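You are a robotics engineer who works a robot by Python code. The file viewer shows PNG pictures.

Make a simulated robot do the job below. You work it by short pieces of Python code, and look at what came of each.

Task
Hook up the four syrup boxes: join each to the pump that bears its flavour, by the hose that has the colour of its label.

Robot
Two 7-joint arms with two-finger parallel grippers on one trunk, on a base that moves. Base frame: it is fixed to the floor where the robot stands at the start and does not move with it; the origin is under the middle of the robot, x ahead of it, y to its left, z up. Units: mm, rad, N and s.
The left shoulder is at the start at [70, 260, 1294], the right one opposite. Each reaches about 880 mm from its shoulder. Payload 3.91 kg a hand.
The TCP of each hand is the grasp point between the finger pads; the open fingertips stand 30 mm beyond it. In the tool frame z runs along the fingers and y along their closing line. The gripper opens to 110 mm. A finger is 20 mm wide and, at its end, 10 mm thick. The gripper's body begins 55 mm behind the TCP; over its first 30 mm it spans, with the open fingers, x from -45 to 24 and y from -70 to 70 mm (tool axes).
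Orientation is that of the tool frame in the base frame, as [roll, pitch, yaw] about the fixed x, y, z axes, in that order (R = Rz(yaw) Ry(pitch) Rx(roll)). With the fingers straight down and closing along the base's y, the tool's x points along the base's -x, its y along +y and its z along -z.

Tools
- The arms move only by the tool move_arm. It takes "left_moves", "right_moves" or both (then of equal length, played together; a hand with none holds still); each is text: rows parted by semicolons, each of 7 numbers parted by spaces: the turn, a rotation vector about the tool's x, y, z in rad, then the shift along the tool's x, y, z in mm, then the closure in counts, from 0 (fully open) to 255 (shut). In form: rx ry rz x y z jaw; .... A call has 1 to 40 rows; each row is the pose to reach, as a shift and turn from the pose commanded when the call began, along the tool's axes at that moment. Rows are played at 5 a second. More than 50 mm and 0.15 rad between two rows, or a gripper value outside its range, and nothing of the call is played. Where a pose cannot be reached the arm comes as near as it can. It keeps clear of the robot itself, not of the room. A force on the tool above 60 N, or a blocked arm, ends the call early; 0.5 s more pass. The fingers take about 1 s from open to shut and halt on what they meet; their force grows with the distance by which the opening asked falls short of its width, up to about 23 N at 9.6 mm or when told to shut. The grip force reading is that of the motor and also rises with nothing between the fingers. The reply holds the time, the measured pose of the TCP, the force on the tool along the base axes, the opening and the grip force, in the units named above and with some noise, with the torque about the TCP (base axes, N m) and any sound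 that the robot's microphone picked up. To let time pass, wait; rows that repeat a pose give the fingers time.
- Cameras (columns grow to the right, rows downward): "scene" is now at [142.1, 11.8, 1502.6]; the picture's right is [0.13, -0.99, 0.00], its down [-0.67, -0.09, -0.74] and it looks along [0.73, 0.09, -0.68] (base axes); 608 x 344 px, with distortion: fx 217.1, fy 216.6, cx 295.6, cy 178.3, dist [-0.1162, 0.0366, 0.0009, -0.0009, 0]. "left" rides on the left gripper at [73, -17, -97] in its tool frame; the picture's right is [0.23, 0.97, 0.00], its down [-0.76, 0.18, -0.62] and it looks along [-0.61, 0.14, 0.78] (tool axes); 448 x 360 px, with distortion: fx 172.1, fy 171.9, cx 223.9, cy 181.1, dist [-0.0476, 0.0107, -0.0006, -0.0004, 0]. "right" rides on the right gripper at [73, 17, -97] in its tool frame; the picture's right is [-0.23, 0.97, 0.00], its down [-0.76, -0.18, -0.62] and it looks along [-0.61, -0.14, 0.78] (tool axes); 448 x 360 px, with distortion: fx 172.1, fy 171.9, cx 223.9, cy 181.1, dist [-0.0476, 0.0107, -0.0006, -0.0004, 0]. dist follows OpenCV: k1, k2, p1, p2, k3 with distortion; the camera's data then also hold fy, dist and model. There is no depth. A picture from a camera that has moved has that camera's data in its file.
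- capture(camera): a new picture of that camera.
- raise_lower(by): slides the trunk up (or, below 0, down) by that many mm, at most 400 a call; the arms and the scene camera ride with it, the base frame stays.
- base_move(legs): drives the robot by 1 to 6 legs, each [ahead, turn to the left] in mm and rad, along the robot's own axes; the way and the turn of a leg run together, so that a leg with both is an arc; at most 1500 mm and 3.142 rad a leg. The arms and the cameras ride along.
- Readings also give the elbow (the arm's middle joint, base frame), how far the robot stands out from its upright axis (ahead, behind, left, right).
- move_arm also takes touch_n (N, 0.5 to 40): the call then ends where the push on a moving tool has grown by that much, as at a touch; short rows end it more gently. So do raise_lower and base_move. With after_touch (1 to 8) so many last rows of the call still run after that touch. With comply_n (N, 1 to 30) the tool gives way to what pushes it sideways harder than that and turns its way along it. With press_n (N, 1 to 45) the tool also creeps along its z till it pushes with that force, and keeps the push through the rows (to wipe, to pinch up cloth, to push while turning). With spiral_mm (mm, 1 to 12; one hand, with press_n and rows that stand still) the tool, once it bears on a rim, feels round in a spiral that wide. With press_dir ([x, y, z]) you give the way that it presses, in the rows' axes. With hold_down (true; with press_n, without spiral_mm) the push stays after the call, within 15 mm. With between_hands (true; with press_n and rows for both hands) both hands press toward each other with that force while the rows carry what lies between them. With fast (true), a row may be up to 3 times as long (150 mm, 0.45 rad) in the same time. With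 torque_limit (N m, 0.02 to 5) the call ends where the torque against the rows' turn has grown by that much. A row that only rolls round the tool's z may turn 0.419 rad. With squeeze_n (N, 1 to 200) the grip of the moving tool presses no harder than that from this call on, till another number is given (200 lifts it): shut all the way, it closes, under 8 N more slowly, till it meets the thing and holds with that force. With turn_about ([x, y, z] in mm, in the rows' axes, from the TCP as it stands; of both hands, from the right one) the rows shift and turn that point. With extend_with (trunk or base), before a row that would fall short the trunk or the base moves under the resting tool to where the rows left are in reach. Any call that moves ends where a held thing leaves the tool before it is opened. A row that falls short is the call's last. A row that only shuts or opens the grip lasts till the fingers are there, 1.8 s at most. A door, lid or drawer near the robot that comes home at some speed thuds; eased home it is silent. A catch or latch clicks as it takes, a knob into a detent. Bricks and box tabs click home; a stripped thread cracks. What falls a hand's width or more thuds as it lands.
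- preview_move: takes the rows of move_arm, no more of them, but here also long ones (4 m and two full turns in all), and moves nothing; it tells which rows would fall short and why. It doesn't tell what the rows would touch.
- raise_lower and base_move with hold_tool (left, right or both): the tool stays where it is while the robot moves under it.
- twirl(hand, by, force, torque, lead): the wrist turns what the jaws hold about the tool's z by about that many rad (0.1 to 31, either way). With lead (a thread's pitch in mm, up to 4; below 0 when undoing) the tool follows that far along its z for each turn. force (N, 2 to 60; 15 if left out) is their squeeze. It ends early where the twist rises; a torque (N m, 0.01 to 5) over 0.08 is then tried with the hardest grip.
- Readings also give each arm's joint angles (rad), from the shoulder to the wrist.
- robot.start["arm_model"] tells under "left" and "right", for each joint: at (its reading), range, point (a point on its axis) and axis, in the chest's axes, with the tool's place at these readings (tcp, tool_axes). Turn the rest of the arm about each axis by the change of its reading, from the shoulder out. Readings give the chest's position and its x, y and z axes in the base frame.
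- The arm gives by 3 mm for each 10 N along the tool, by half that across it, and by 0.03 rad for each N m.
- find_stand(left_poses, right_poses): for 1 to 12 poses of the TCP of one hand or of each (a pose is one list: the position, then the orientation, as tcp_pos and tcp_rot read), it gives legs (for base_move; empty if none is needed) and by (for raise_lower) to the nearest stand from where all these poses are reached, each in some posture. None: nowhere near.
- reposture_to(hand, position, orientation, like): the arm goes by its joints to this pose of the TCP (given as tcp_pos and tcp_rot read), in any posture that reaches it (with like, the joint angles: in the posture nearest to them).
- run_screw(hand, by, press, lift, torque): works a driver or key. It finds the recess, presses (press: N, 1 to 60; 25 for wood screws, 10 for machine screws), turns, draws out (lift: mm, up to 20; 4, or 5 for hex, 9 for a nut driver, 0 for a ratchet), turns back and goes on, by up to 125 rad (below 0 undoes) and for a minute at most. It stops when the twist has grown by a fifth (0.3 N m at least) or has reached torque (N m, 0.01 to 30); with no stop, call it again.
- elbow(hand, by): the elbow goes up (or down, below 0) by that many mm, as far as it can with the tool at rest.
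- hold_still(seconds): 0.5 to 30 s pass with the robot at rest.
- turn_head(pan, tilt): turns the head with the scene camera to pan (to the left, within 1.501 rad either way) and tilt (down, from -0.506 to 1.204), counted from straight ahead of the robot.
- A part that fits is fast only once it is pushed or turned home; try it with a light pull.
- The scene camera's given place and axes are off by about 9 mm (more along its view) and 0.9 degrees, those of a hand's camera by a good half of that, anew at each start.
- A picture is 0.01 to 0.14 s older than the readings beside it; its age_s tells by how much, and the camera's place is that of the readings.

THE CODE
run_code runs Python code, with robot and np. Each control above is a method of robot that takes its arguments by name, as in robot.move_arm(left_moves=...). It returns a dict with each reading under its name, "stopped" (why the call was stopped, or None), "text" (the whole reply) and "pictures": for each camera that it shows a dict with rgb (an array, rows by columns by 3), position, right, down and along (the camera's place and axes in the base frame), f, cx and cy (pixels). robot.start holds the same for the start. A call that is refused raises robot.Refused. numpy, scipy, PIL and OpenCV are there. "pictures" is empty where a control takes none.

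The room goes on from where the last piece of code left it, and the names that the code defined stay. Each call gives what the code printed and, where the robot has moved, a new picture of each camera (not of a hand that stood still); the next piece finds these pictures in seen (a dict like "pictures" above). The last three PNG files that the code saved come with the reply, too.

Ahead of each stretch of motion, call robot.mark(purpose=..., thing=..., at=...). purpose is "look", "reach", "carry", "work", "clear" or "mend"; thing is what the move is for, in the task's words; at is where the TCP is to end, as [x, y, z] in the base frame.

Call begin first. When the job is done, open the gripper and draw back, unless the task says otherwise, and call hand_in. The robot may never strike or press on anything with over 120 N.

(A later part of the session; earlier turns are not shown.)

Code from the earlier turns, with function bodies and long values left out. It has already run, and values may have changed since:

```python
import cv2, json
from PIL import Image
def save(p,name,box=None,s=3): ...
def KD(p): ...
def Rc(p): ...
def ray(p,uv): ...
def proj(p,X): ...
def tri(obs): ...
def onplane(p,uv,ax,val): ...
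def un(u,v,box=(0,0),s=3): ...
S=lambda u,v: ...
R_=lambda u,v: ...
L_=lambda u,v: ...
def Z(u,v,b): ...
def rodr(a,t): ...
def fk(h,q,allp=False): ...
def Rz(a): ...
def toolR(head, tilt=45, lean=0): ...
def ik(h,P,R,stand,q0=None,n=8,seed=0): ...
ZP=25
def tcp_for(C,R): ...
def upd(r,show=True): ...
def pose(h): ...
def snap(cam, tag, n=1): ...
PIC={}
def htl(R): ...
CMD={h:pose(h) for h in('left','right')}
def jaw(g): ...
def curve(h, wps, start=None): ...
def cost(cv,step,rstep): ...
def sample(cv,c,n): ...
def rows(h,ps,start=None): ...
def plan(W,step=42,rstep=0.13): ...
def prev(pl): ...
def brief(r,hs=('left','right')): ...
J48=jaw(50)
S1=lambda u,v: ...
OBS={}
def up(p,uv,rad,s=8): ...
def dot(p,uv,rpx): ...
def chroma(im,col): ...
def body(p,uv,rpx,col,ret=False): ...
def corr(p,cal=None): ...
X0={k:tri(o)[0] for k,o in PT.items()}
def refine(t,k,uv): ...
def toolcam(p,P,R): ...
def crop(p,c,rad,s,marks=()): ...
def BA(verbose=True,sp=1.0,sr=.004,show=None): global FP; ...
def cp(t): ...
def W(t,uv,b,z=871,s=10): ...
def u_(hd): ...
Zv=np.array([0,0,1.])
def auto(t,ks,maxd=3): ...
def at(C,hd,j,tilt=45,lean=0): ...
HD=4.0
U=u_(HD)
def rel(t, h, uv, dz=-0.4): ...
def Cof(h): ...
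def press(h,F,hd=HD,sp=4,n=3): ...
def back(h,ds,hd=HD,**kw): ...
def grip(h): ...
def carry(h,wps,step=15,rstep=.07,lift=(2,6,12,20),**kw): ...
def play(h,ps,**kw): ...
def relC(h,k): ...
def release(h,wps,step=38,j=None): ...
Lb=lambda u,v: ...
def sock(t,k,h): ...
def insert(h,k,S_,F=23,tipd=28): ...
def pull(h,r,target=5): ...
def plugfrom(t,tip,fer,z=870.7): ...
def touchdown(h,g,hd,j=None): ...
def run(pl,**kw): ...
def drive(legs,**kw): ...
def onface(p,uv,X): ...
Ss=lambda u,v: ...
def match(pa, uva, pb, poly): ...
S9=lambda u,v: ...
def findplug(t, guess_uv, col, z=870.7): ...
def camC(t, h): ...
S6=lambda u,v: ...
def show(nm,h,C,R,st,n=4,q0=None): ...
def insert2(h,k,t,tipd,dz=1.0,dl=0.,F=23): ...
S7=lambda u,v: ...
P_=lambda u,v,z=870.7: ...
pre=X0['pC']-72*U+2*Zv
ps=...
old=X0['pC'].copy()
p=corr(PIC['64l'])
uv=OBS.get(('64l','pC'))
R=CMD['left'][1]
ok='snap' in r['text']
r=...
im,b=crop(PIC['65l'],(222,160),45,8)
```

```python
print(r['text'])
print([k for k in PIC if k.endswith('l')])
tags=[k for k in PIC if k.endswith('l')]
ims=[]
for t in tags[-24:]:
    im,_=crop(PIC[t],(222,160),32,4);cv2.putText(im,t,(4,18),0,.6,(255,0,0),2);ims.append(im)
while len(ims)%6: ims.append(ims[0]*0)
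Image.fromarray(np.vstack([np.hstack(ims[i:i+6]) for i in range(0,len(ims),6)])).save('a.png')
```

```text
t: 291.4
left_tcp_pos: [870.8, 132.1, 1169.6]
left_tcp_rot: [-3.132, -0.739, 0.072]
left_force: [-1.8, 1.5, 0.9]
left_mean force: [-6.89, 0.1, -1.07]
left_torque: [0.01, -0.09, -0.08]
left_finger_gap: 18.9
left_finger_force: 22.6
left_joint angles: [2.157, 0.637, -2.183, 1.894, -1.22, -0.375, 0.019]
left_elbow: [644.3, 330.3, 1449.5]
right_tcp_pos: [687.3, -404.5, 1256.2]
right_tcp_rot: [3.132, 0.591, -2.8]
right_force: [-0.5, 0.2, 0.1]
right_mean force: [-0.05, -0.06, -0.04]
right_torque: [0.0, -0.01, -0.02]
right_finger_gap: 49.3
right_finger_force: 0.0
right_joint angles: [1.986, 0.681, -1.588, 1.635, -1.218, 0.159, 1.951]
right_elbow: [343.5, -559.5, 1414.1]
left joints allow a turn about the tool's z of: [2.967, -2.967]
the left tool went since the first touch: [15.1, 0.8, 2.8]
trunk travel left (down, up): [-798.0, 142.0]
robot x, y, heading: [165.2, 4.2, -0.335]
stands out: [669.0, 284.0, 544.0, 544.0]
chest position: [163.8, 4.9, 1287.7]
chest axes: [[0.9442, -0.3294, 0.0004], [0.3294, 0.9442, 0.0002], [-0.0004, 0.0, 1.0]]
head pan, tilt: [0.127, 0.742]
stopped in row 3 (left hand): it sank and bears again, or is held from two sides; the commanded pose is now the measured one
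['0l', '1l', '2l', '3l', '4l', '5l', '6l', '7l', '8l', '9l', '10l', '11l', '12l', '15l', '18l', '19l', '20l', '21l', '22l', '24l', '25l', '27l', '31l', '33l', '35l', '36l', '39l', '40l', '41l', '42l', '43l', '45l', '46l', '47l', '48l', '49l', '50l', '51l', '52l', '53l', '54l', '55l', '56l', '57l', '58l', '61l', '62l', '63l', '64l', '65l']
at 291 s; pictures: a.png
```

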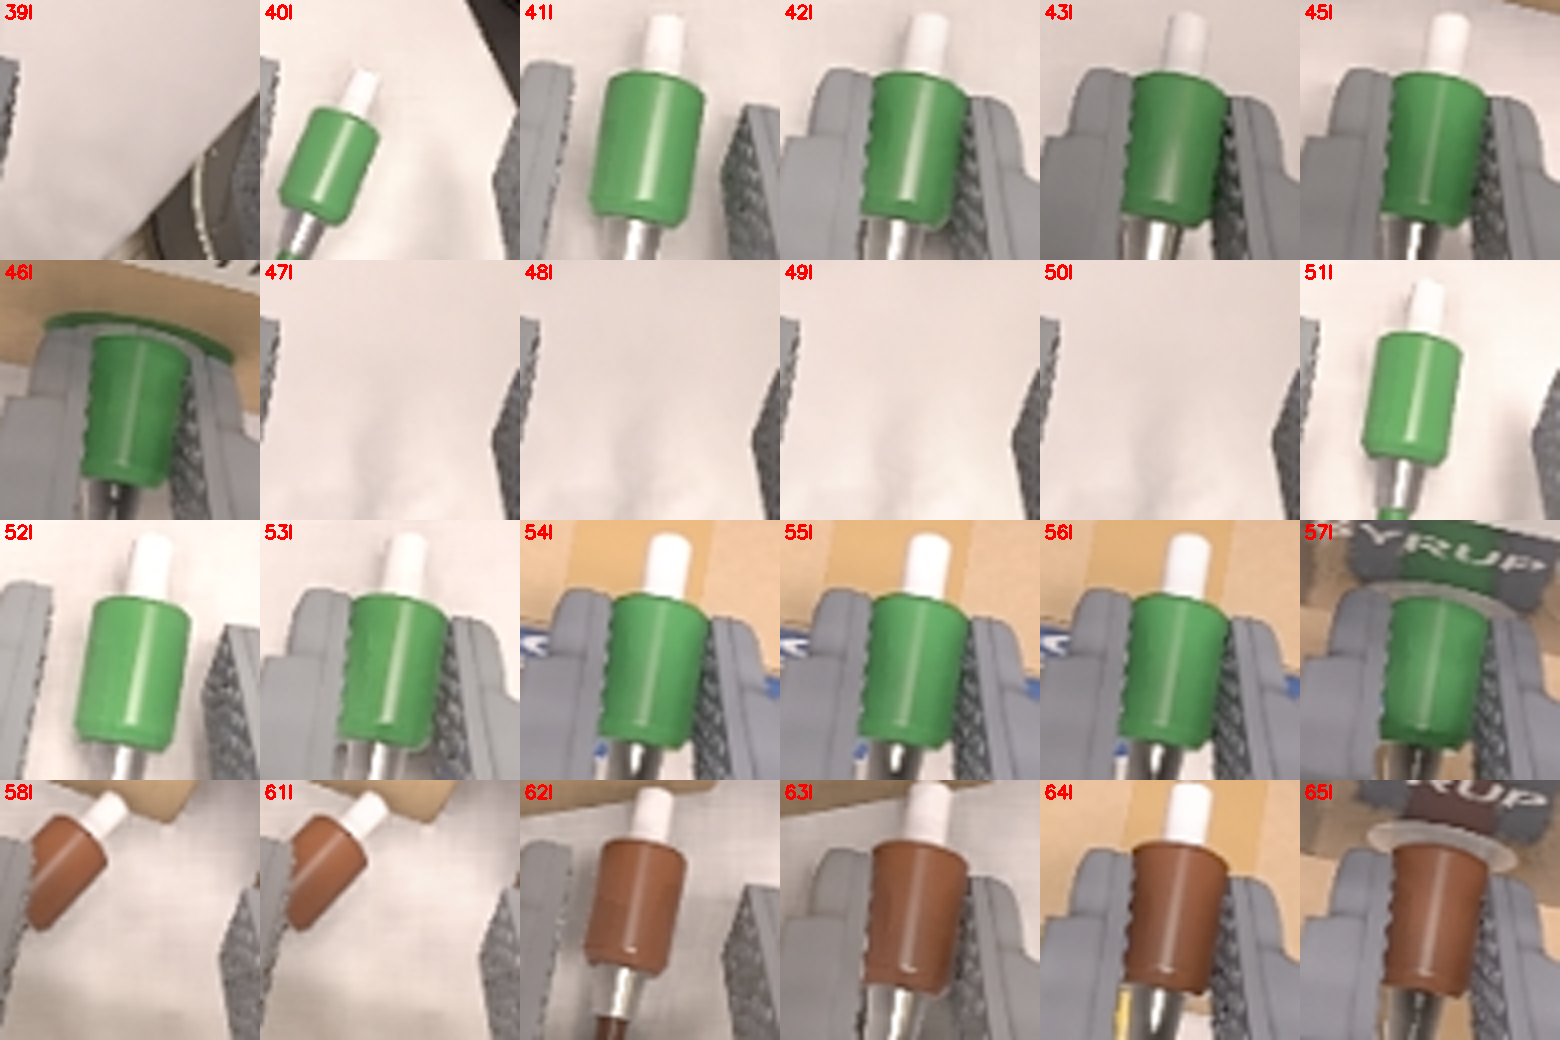

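```python
C=Cof('left');P,R=CMD['left']
Cn=C-0.8*Zv
rw=[at(C-0.4*Zv,HD,255,44),at(Cn,HD,255,45.5)]+[at(Cn,HD,255,45.5)]*8
robot.mark(purpose='work',thing='press the brown plug home in the COLA pump',at=(rw[-1][0]+2*U).round().tolist())
r=run({'left':rw},press_n=26,press_dir=(R.T@U).round(4).tolist());relC('left','pC')
ok='snap' in r['text'];print(ok);print(r['text'][-500:])
snap('left','66l',2);im,b=crop(PIC['66l'],(222,160),45,8);Image.fromarray(im).save('b.png')
```

```text
left miss 3.9 mm 0.029 rad [3.8 0.7 0.1]
t 293.6 stopped: None
left C [ 890.9  134.1 1149.9] head,tilt [ 3.8 43.8] F [-23.6, -0.5, -3.2] T [-0.04, 0.48, -0.05] gap 18.9 22.7 q [ 2.14  0.65 -2.18  1.89 -1.2  -0.41 -0.  ] elbow [648.4, 333.8, 1445.8]
  > left joints allow a turn about the tool's z of: [2.967, -2.967]
  > heard: snap
C from socket [-9.74  0.09  1.52]
True
p: 49.3
right_finger_force: 0.0
right_joint angles: [1.986, 0.681, -1.588, 1.635, -1.218, 0.159, 1.951]
right_elbow: [343.5, -559.5, 1414.1]
left joints allow a turn about the tool's z of: [2.967, -2.967]
trunk travel left (down, up): [-798.0, 142.0]
robot x, y, heading: [164.9, 4.3, -0.335]
stands out: [666.0, 284.0, 547.0, 546.0]
chest position: [161.0, 5.3, 1288.9]
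chest axes: [[0.9442, -0.3294, 0.0036], [0.3294, 0.9442, 0.0013], [-0.0039, 0.0, 1.0]]
head pan, tilt: [0.127, 0.742]
heard: snap
at 294 s; pictures: scene, right, b.png
```

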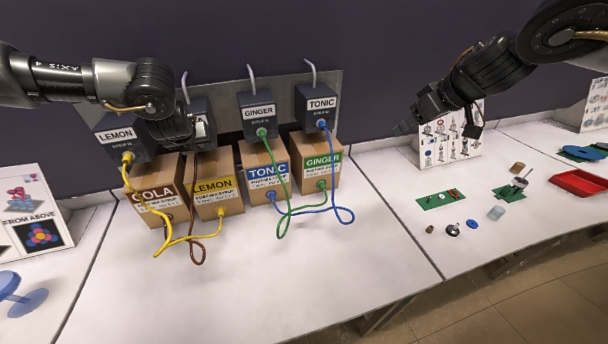

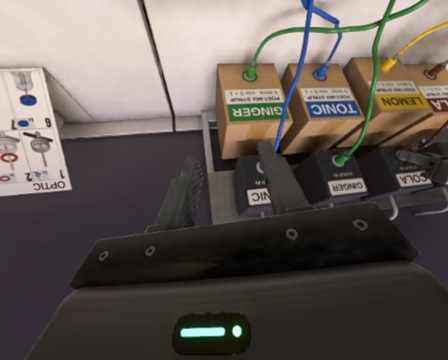

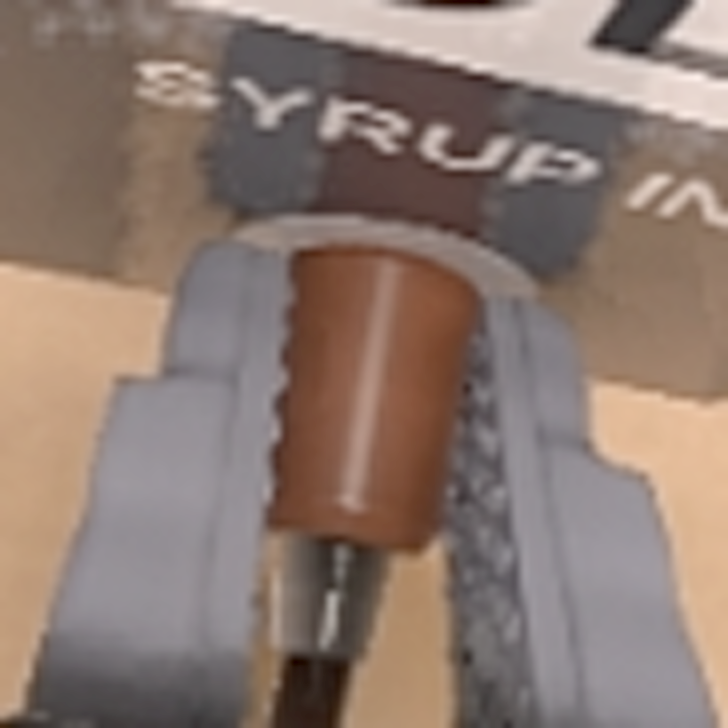

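```python
r=pull('left',r,target=4.5);relC('left','pC');print(r['left_mean force'] if 'left_mean force' in r else '')
snap('left','67l',2);im,b=crop(PIC['67l'],(222,160),45,8);Image.fromarray(im).save('b.png')
```

```text
left miss 14.6 mm 0.026 rad [14.3  2.7 -0.3]
t 294.4 stopped: None
left C [ 890.5  135.7 1150. ] head,tilt [ 4.1 45.3] F [3.8, 1.9, 2.1] T [0.04, -0.08, -0.07] gap 18.9 23.0 q [ 2.15  0.65 -2.18  1.92 -1.22 -0.45  0.04] elbow [645.7, 335.1, 1443.4]
  > left joints allow a turn about the tool's z of: [3.142, -2.967]
pull 3.9
C from socket [-9.98  1.75  1.65]
[2.56, 2.12, 2.17]
at 294 s; pictures: scene, right, b.png
```

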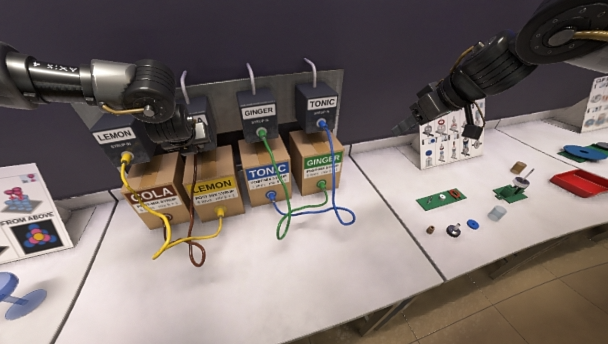

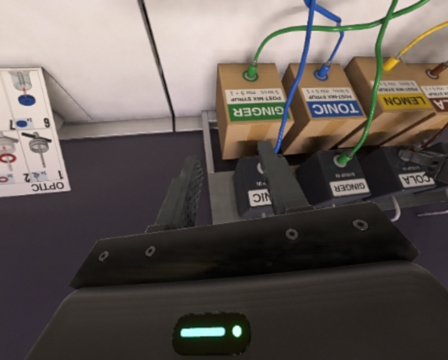

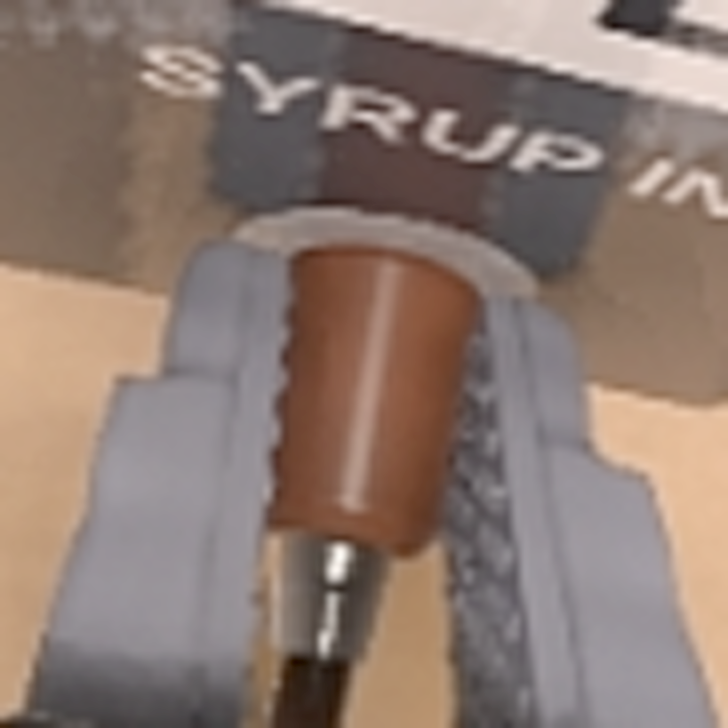

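```python
CMD['left']=(CMD['left'][0]-2.0*U,CMD['left'][1])
ps=release('left',[(np.array([795,160,1250.]),2,45,J48),(np.array([735,250,1305.]),-5,45,J48)],step=38)
r=prev({'left':ps})
if 'every row' in r['text']:
    robot.mark(purpose='clear',thing='brown hose plug at the COLA pump',at=ps[-1][0].round().tolist())
    r=play('left',ps)
snap('scene','68s',5);snap('left','68l',3);snap('right','68r',3)
save(PIC['68s'],'a.png',(70,60,380,300),5);save(PIC['68l'],'b.png',None,3);save(PIC['68r'],'c.png',(190,0,448,220),5)
```

```text
11 rows; every row is in reach
left miss 2.6 mm 0.004 rad [-0.7 -2.4 -0.5]
t 297.9 stopped: None
left C [ 734.2  247.5 1304.5] head,tilt [-5.1 44.8] F [0.1, 0.2, -0.1] T [0.03, 0.01, 0.01] gap 49.3 0.0 q [ 2.88  1.02 -2.19  2.41 -1.44  0.03 -0.09] elbow [489.3, 496.0, 1495.3]
  > left joints allow a turn about the tool's z of: [2.793, -2.967]
at 298 s; pictures: scene, left, a.png, b.png, c.png
```

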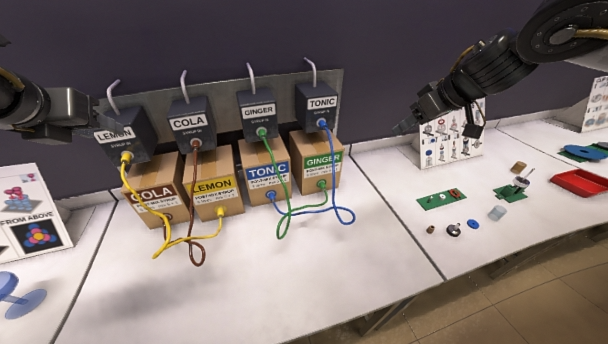

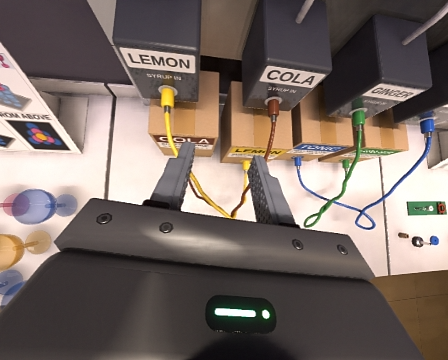

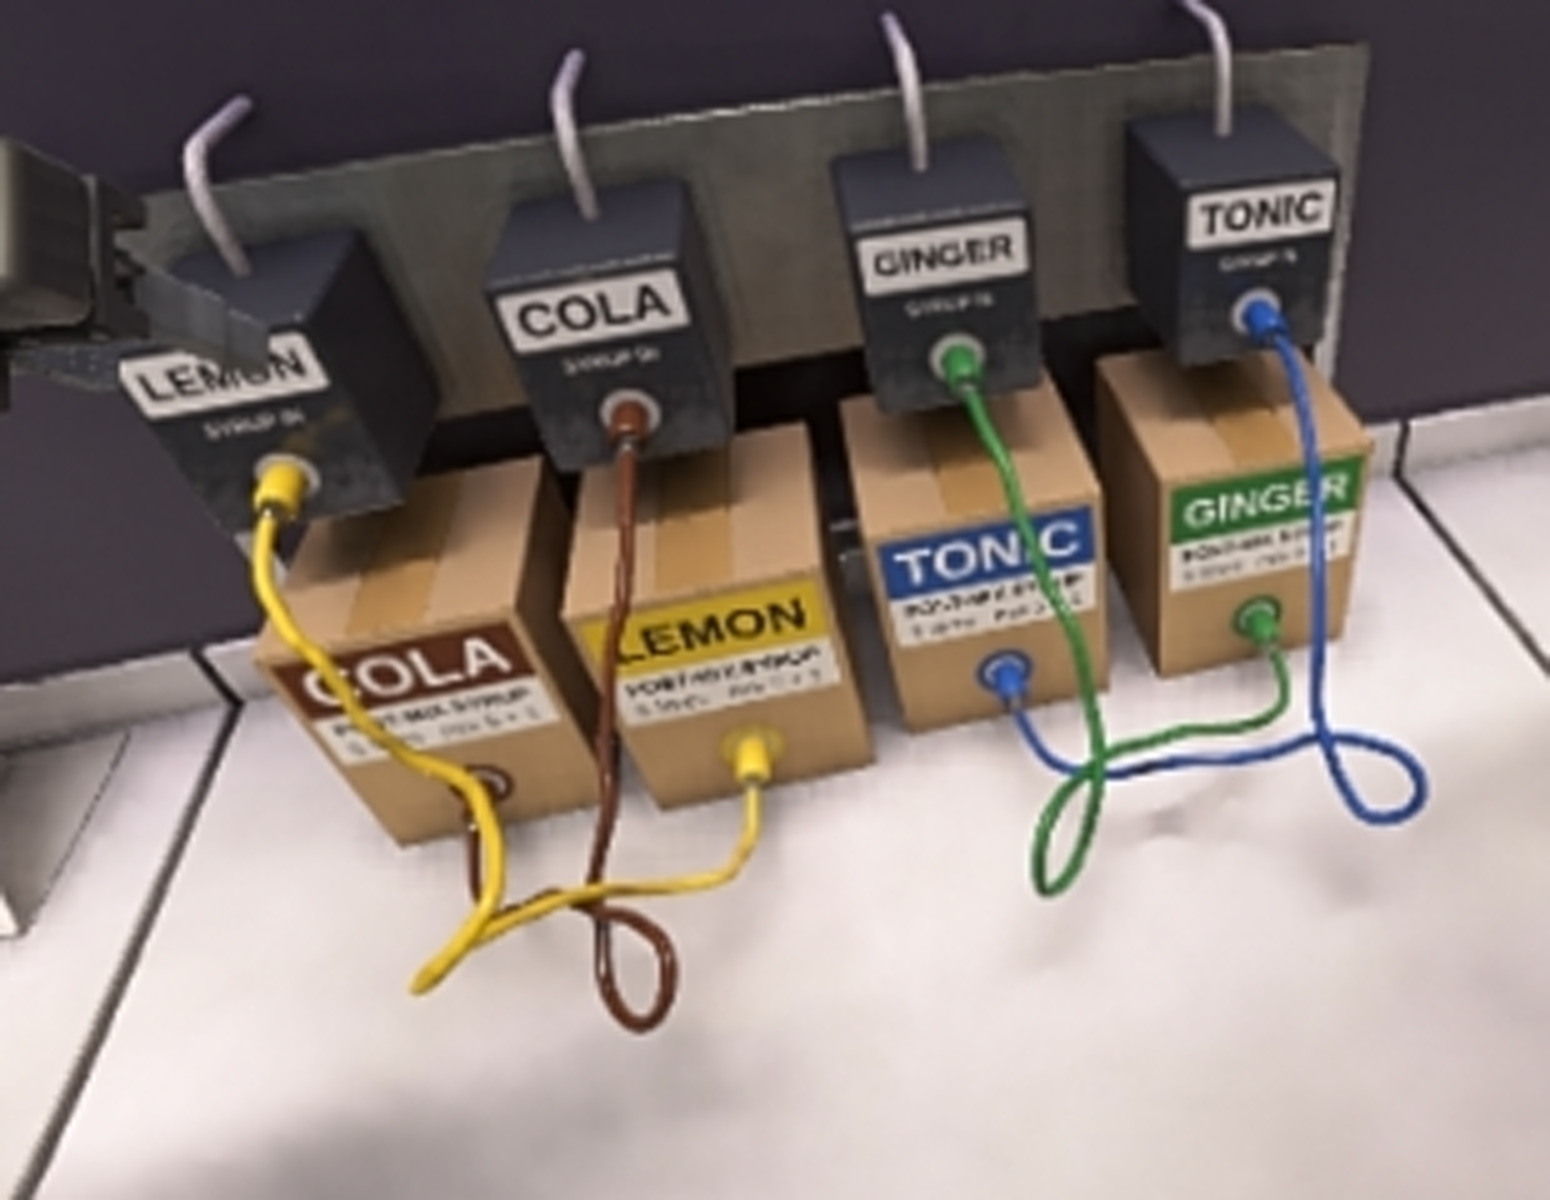

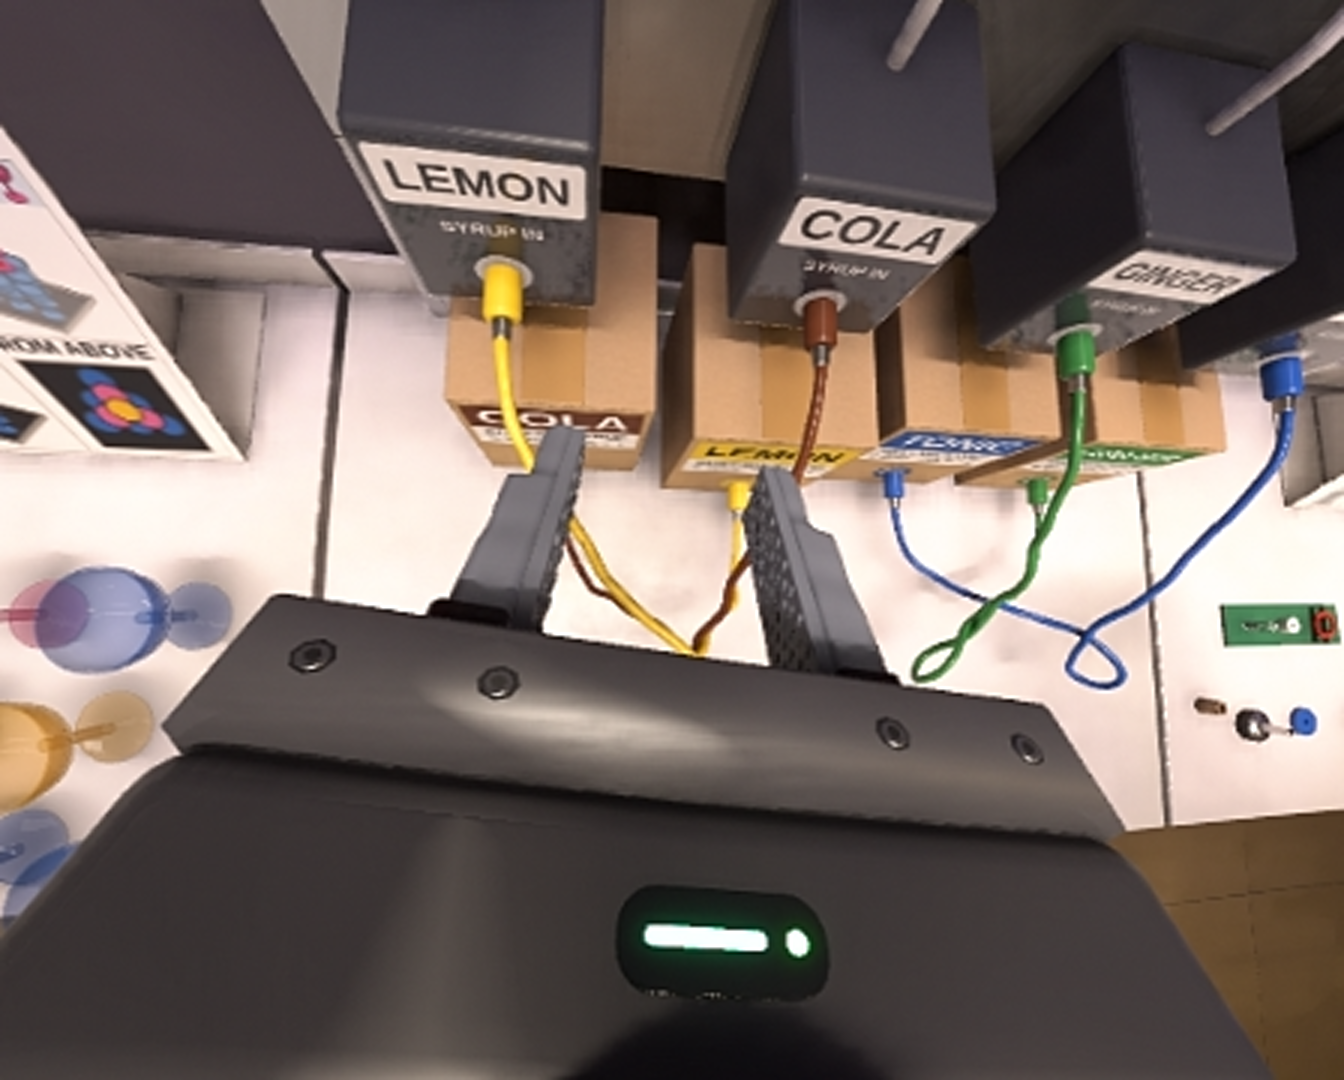

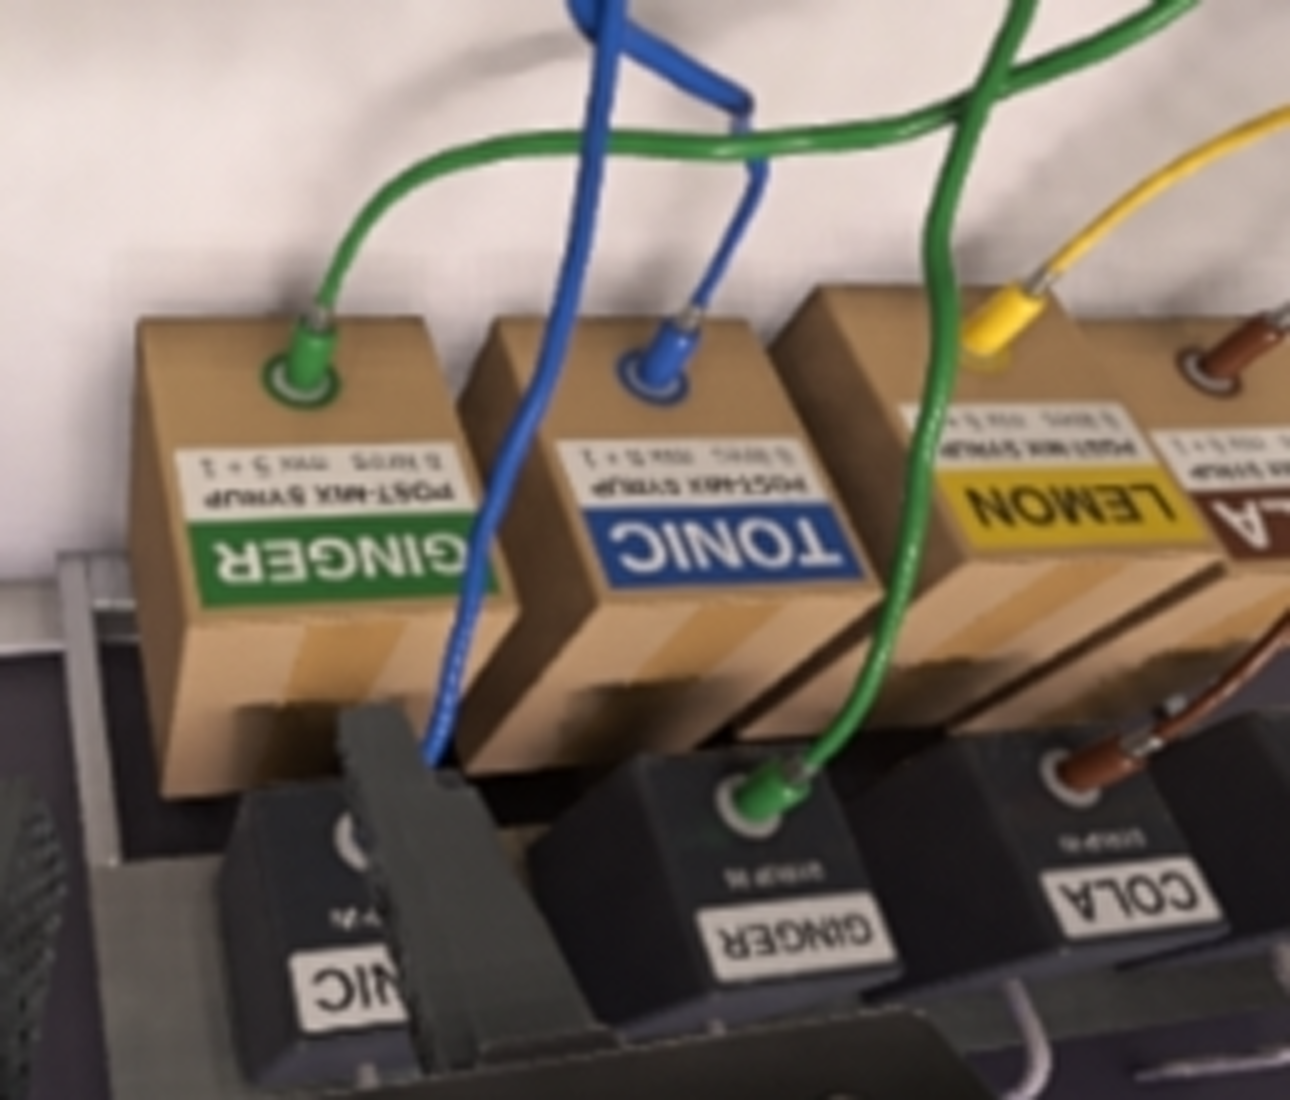

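```python
s0=[k for k in PIC if k.endswith('s')][0];print(s0)
p0=corr(PIC[s0]);p1=corr(PIC['68s'])
# warp both to the table plane
xs=np.linspace(1150,350,500);ys=np.linspace(900,-1100,1250);Y,X=np.meshgrid(ys,xs);W=np.c_[X.ravel(),Y.ravel(),np.full(X.size,860.6)]
out=[]
for p in(p0,p1):
    uv=np.array(proj(p,W)).reshape(500,1250,2).astype(np.float32)
    out.append(cv2.remap(p['rgb'],uv[...,0],uv[...,1],cv2.INTER_CUBIC))
Image.fromarray(np.vstack(out)).save('a.png')
for k in('bC','bL','bT','bG'):
    print(k,X0[k].round(),'start px',np.round(proj(p0,X0[k]),1),OBS.get((s0,k)),'now px',np.round(proj(p1,X0[k]),1))
```

```text
0s
bC [843. 308. 909.] start px [244.6 166.7] [244.78 166.58] now px [165.3 216.7]
bL [835. 117. 909.] start px [288.  170.6] None now px [219.8 209.3]
bT [868. -68. 909.] start px [332.1 168.5] [332.01 168.25] now px [270.5 194. ]
bG [ 881. -268.  909.] start px [378.7 169.7] [378.58 169.55] now px [321. 183.]
at 298 s; pictures: a.png
```

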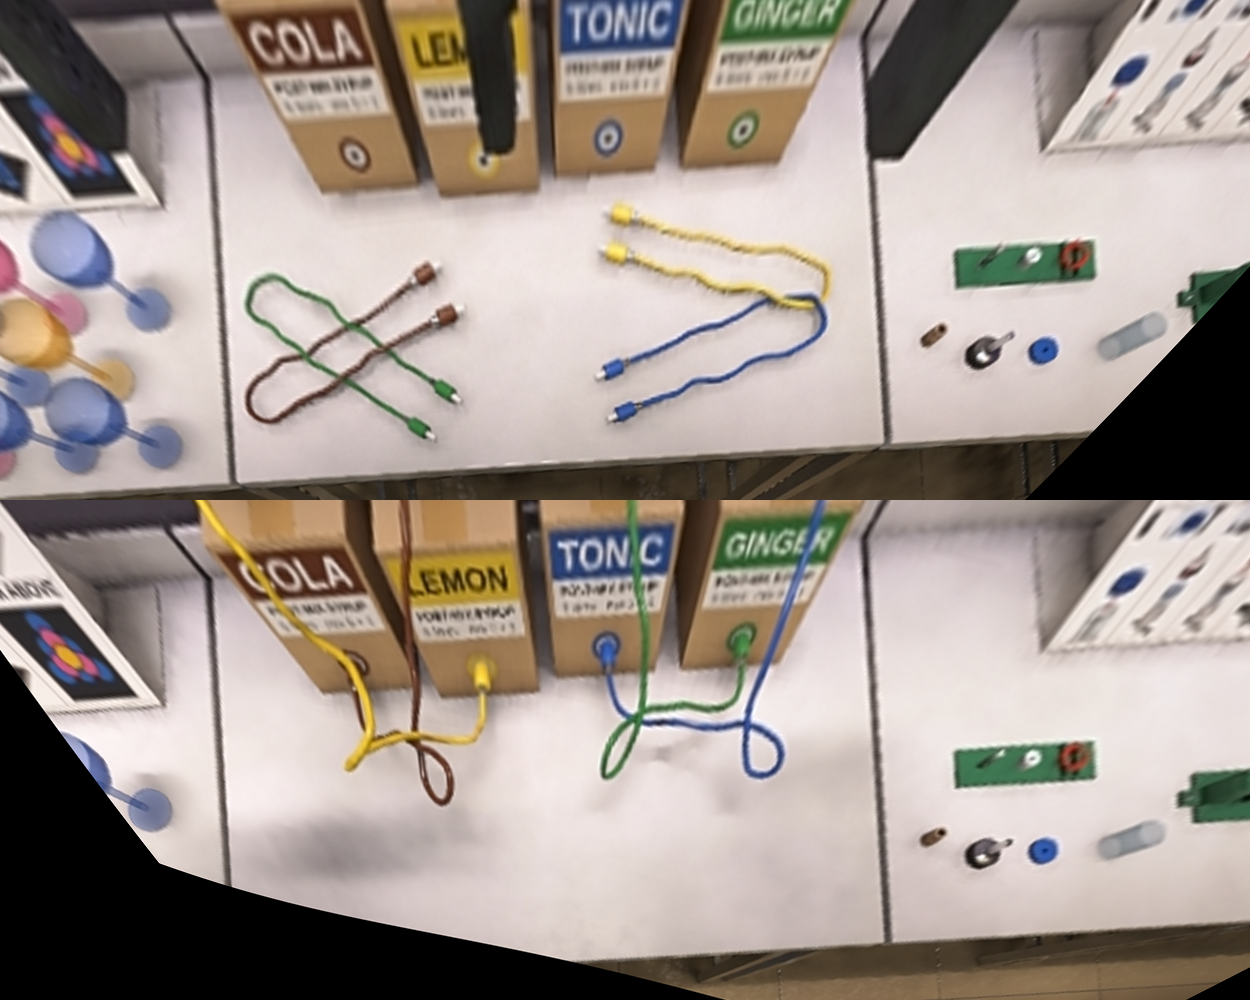

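Request:
hand_in()

```text
Handed in.
```

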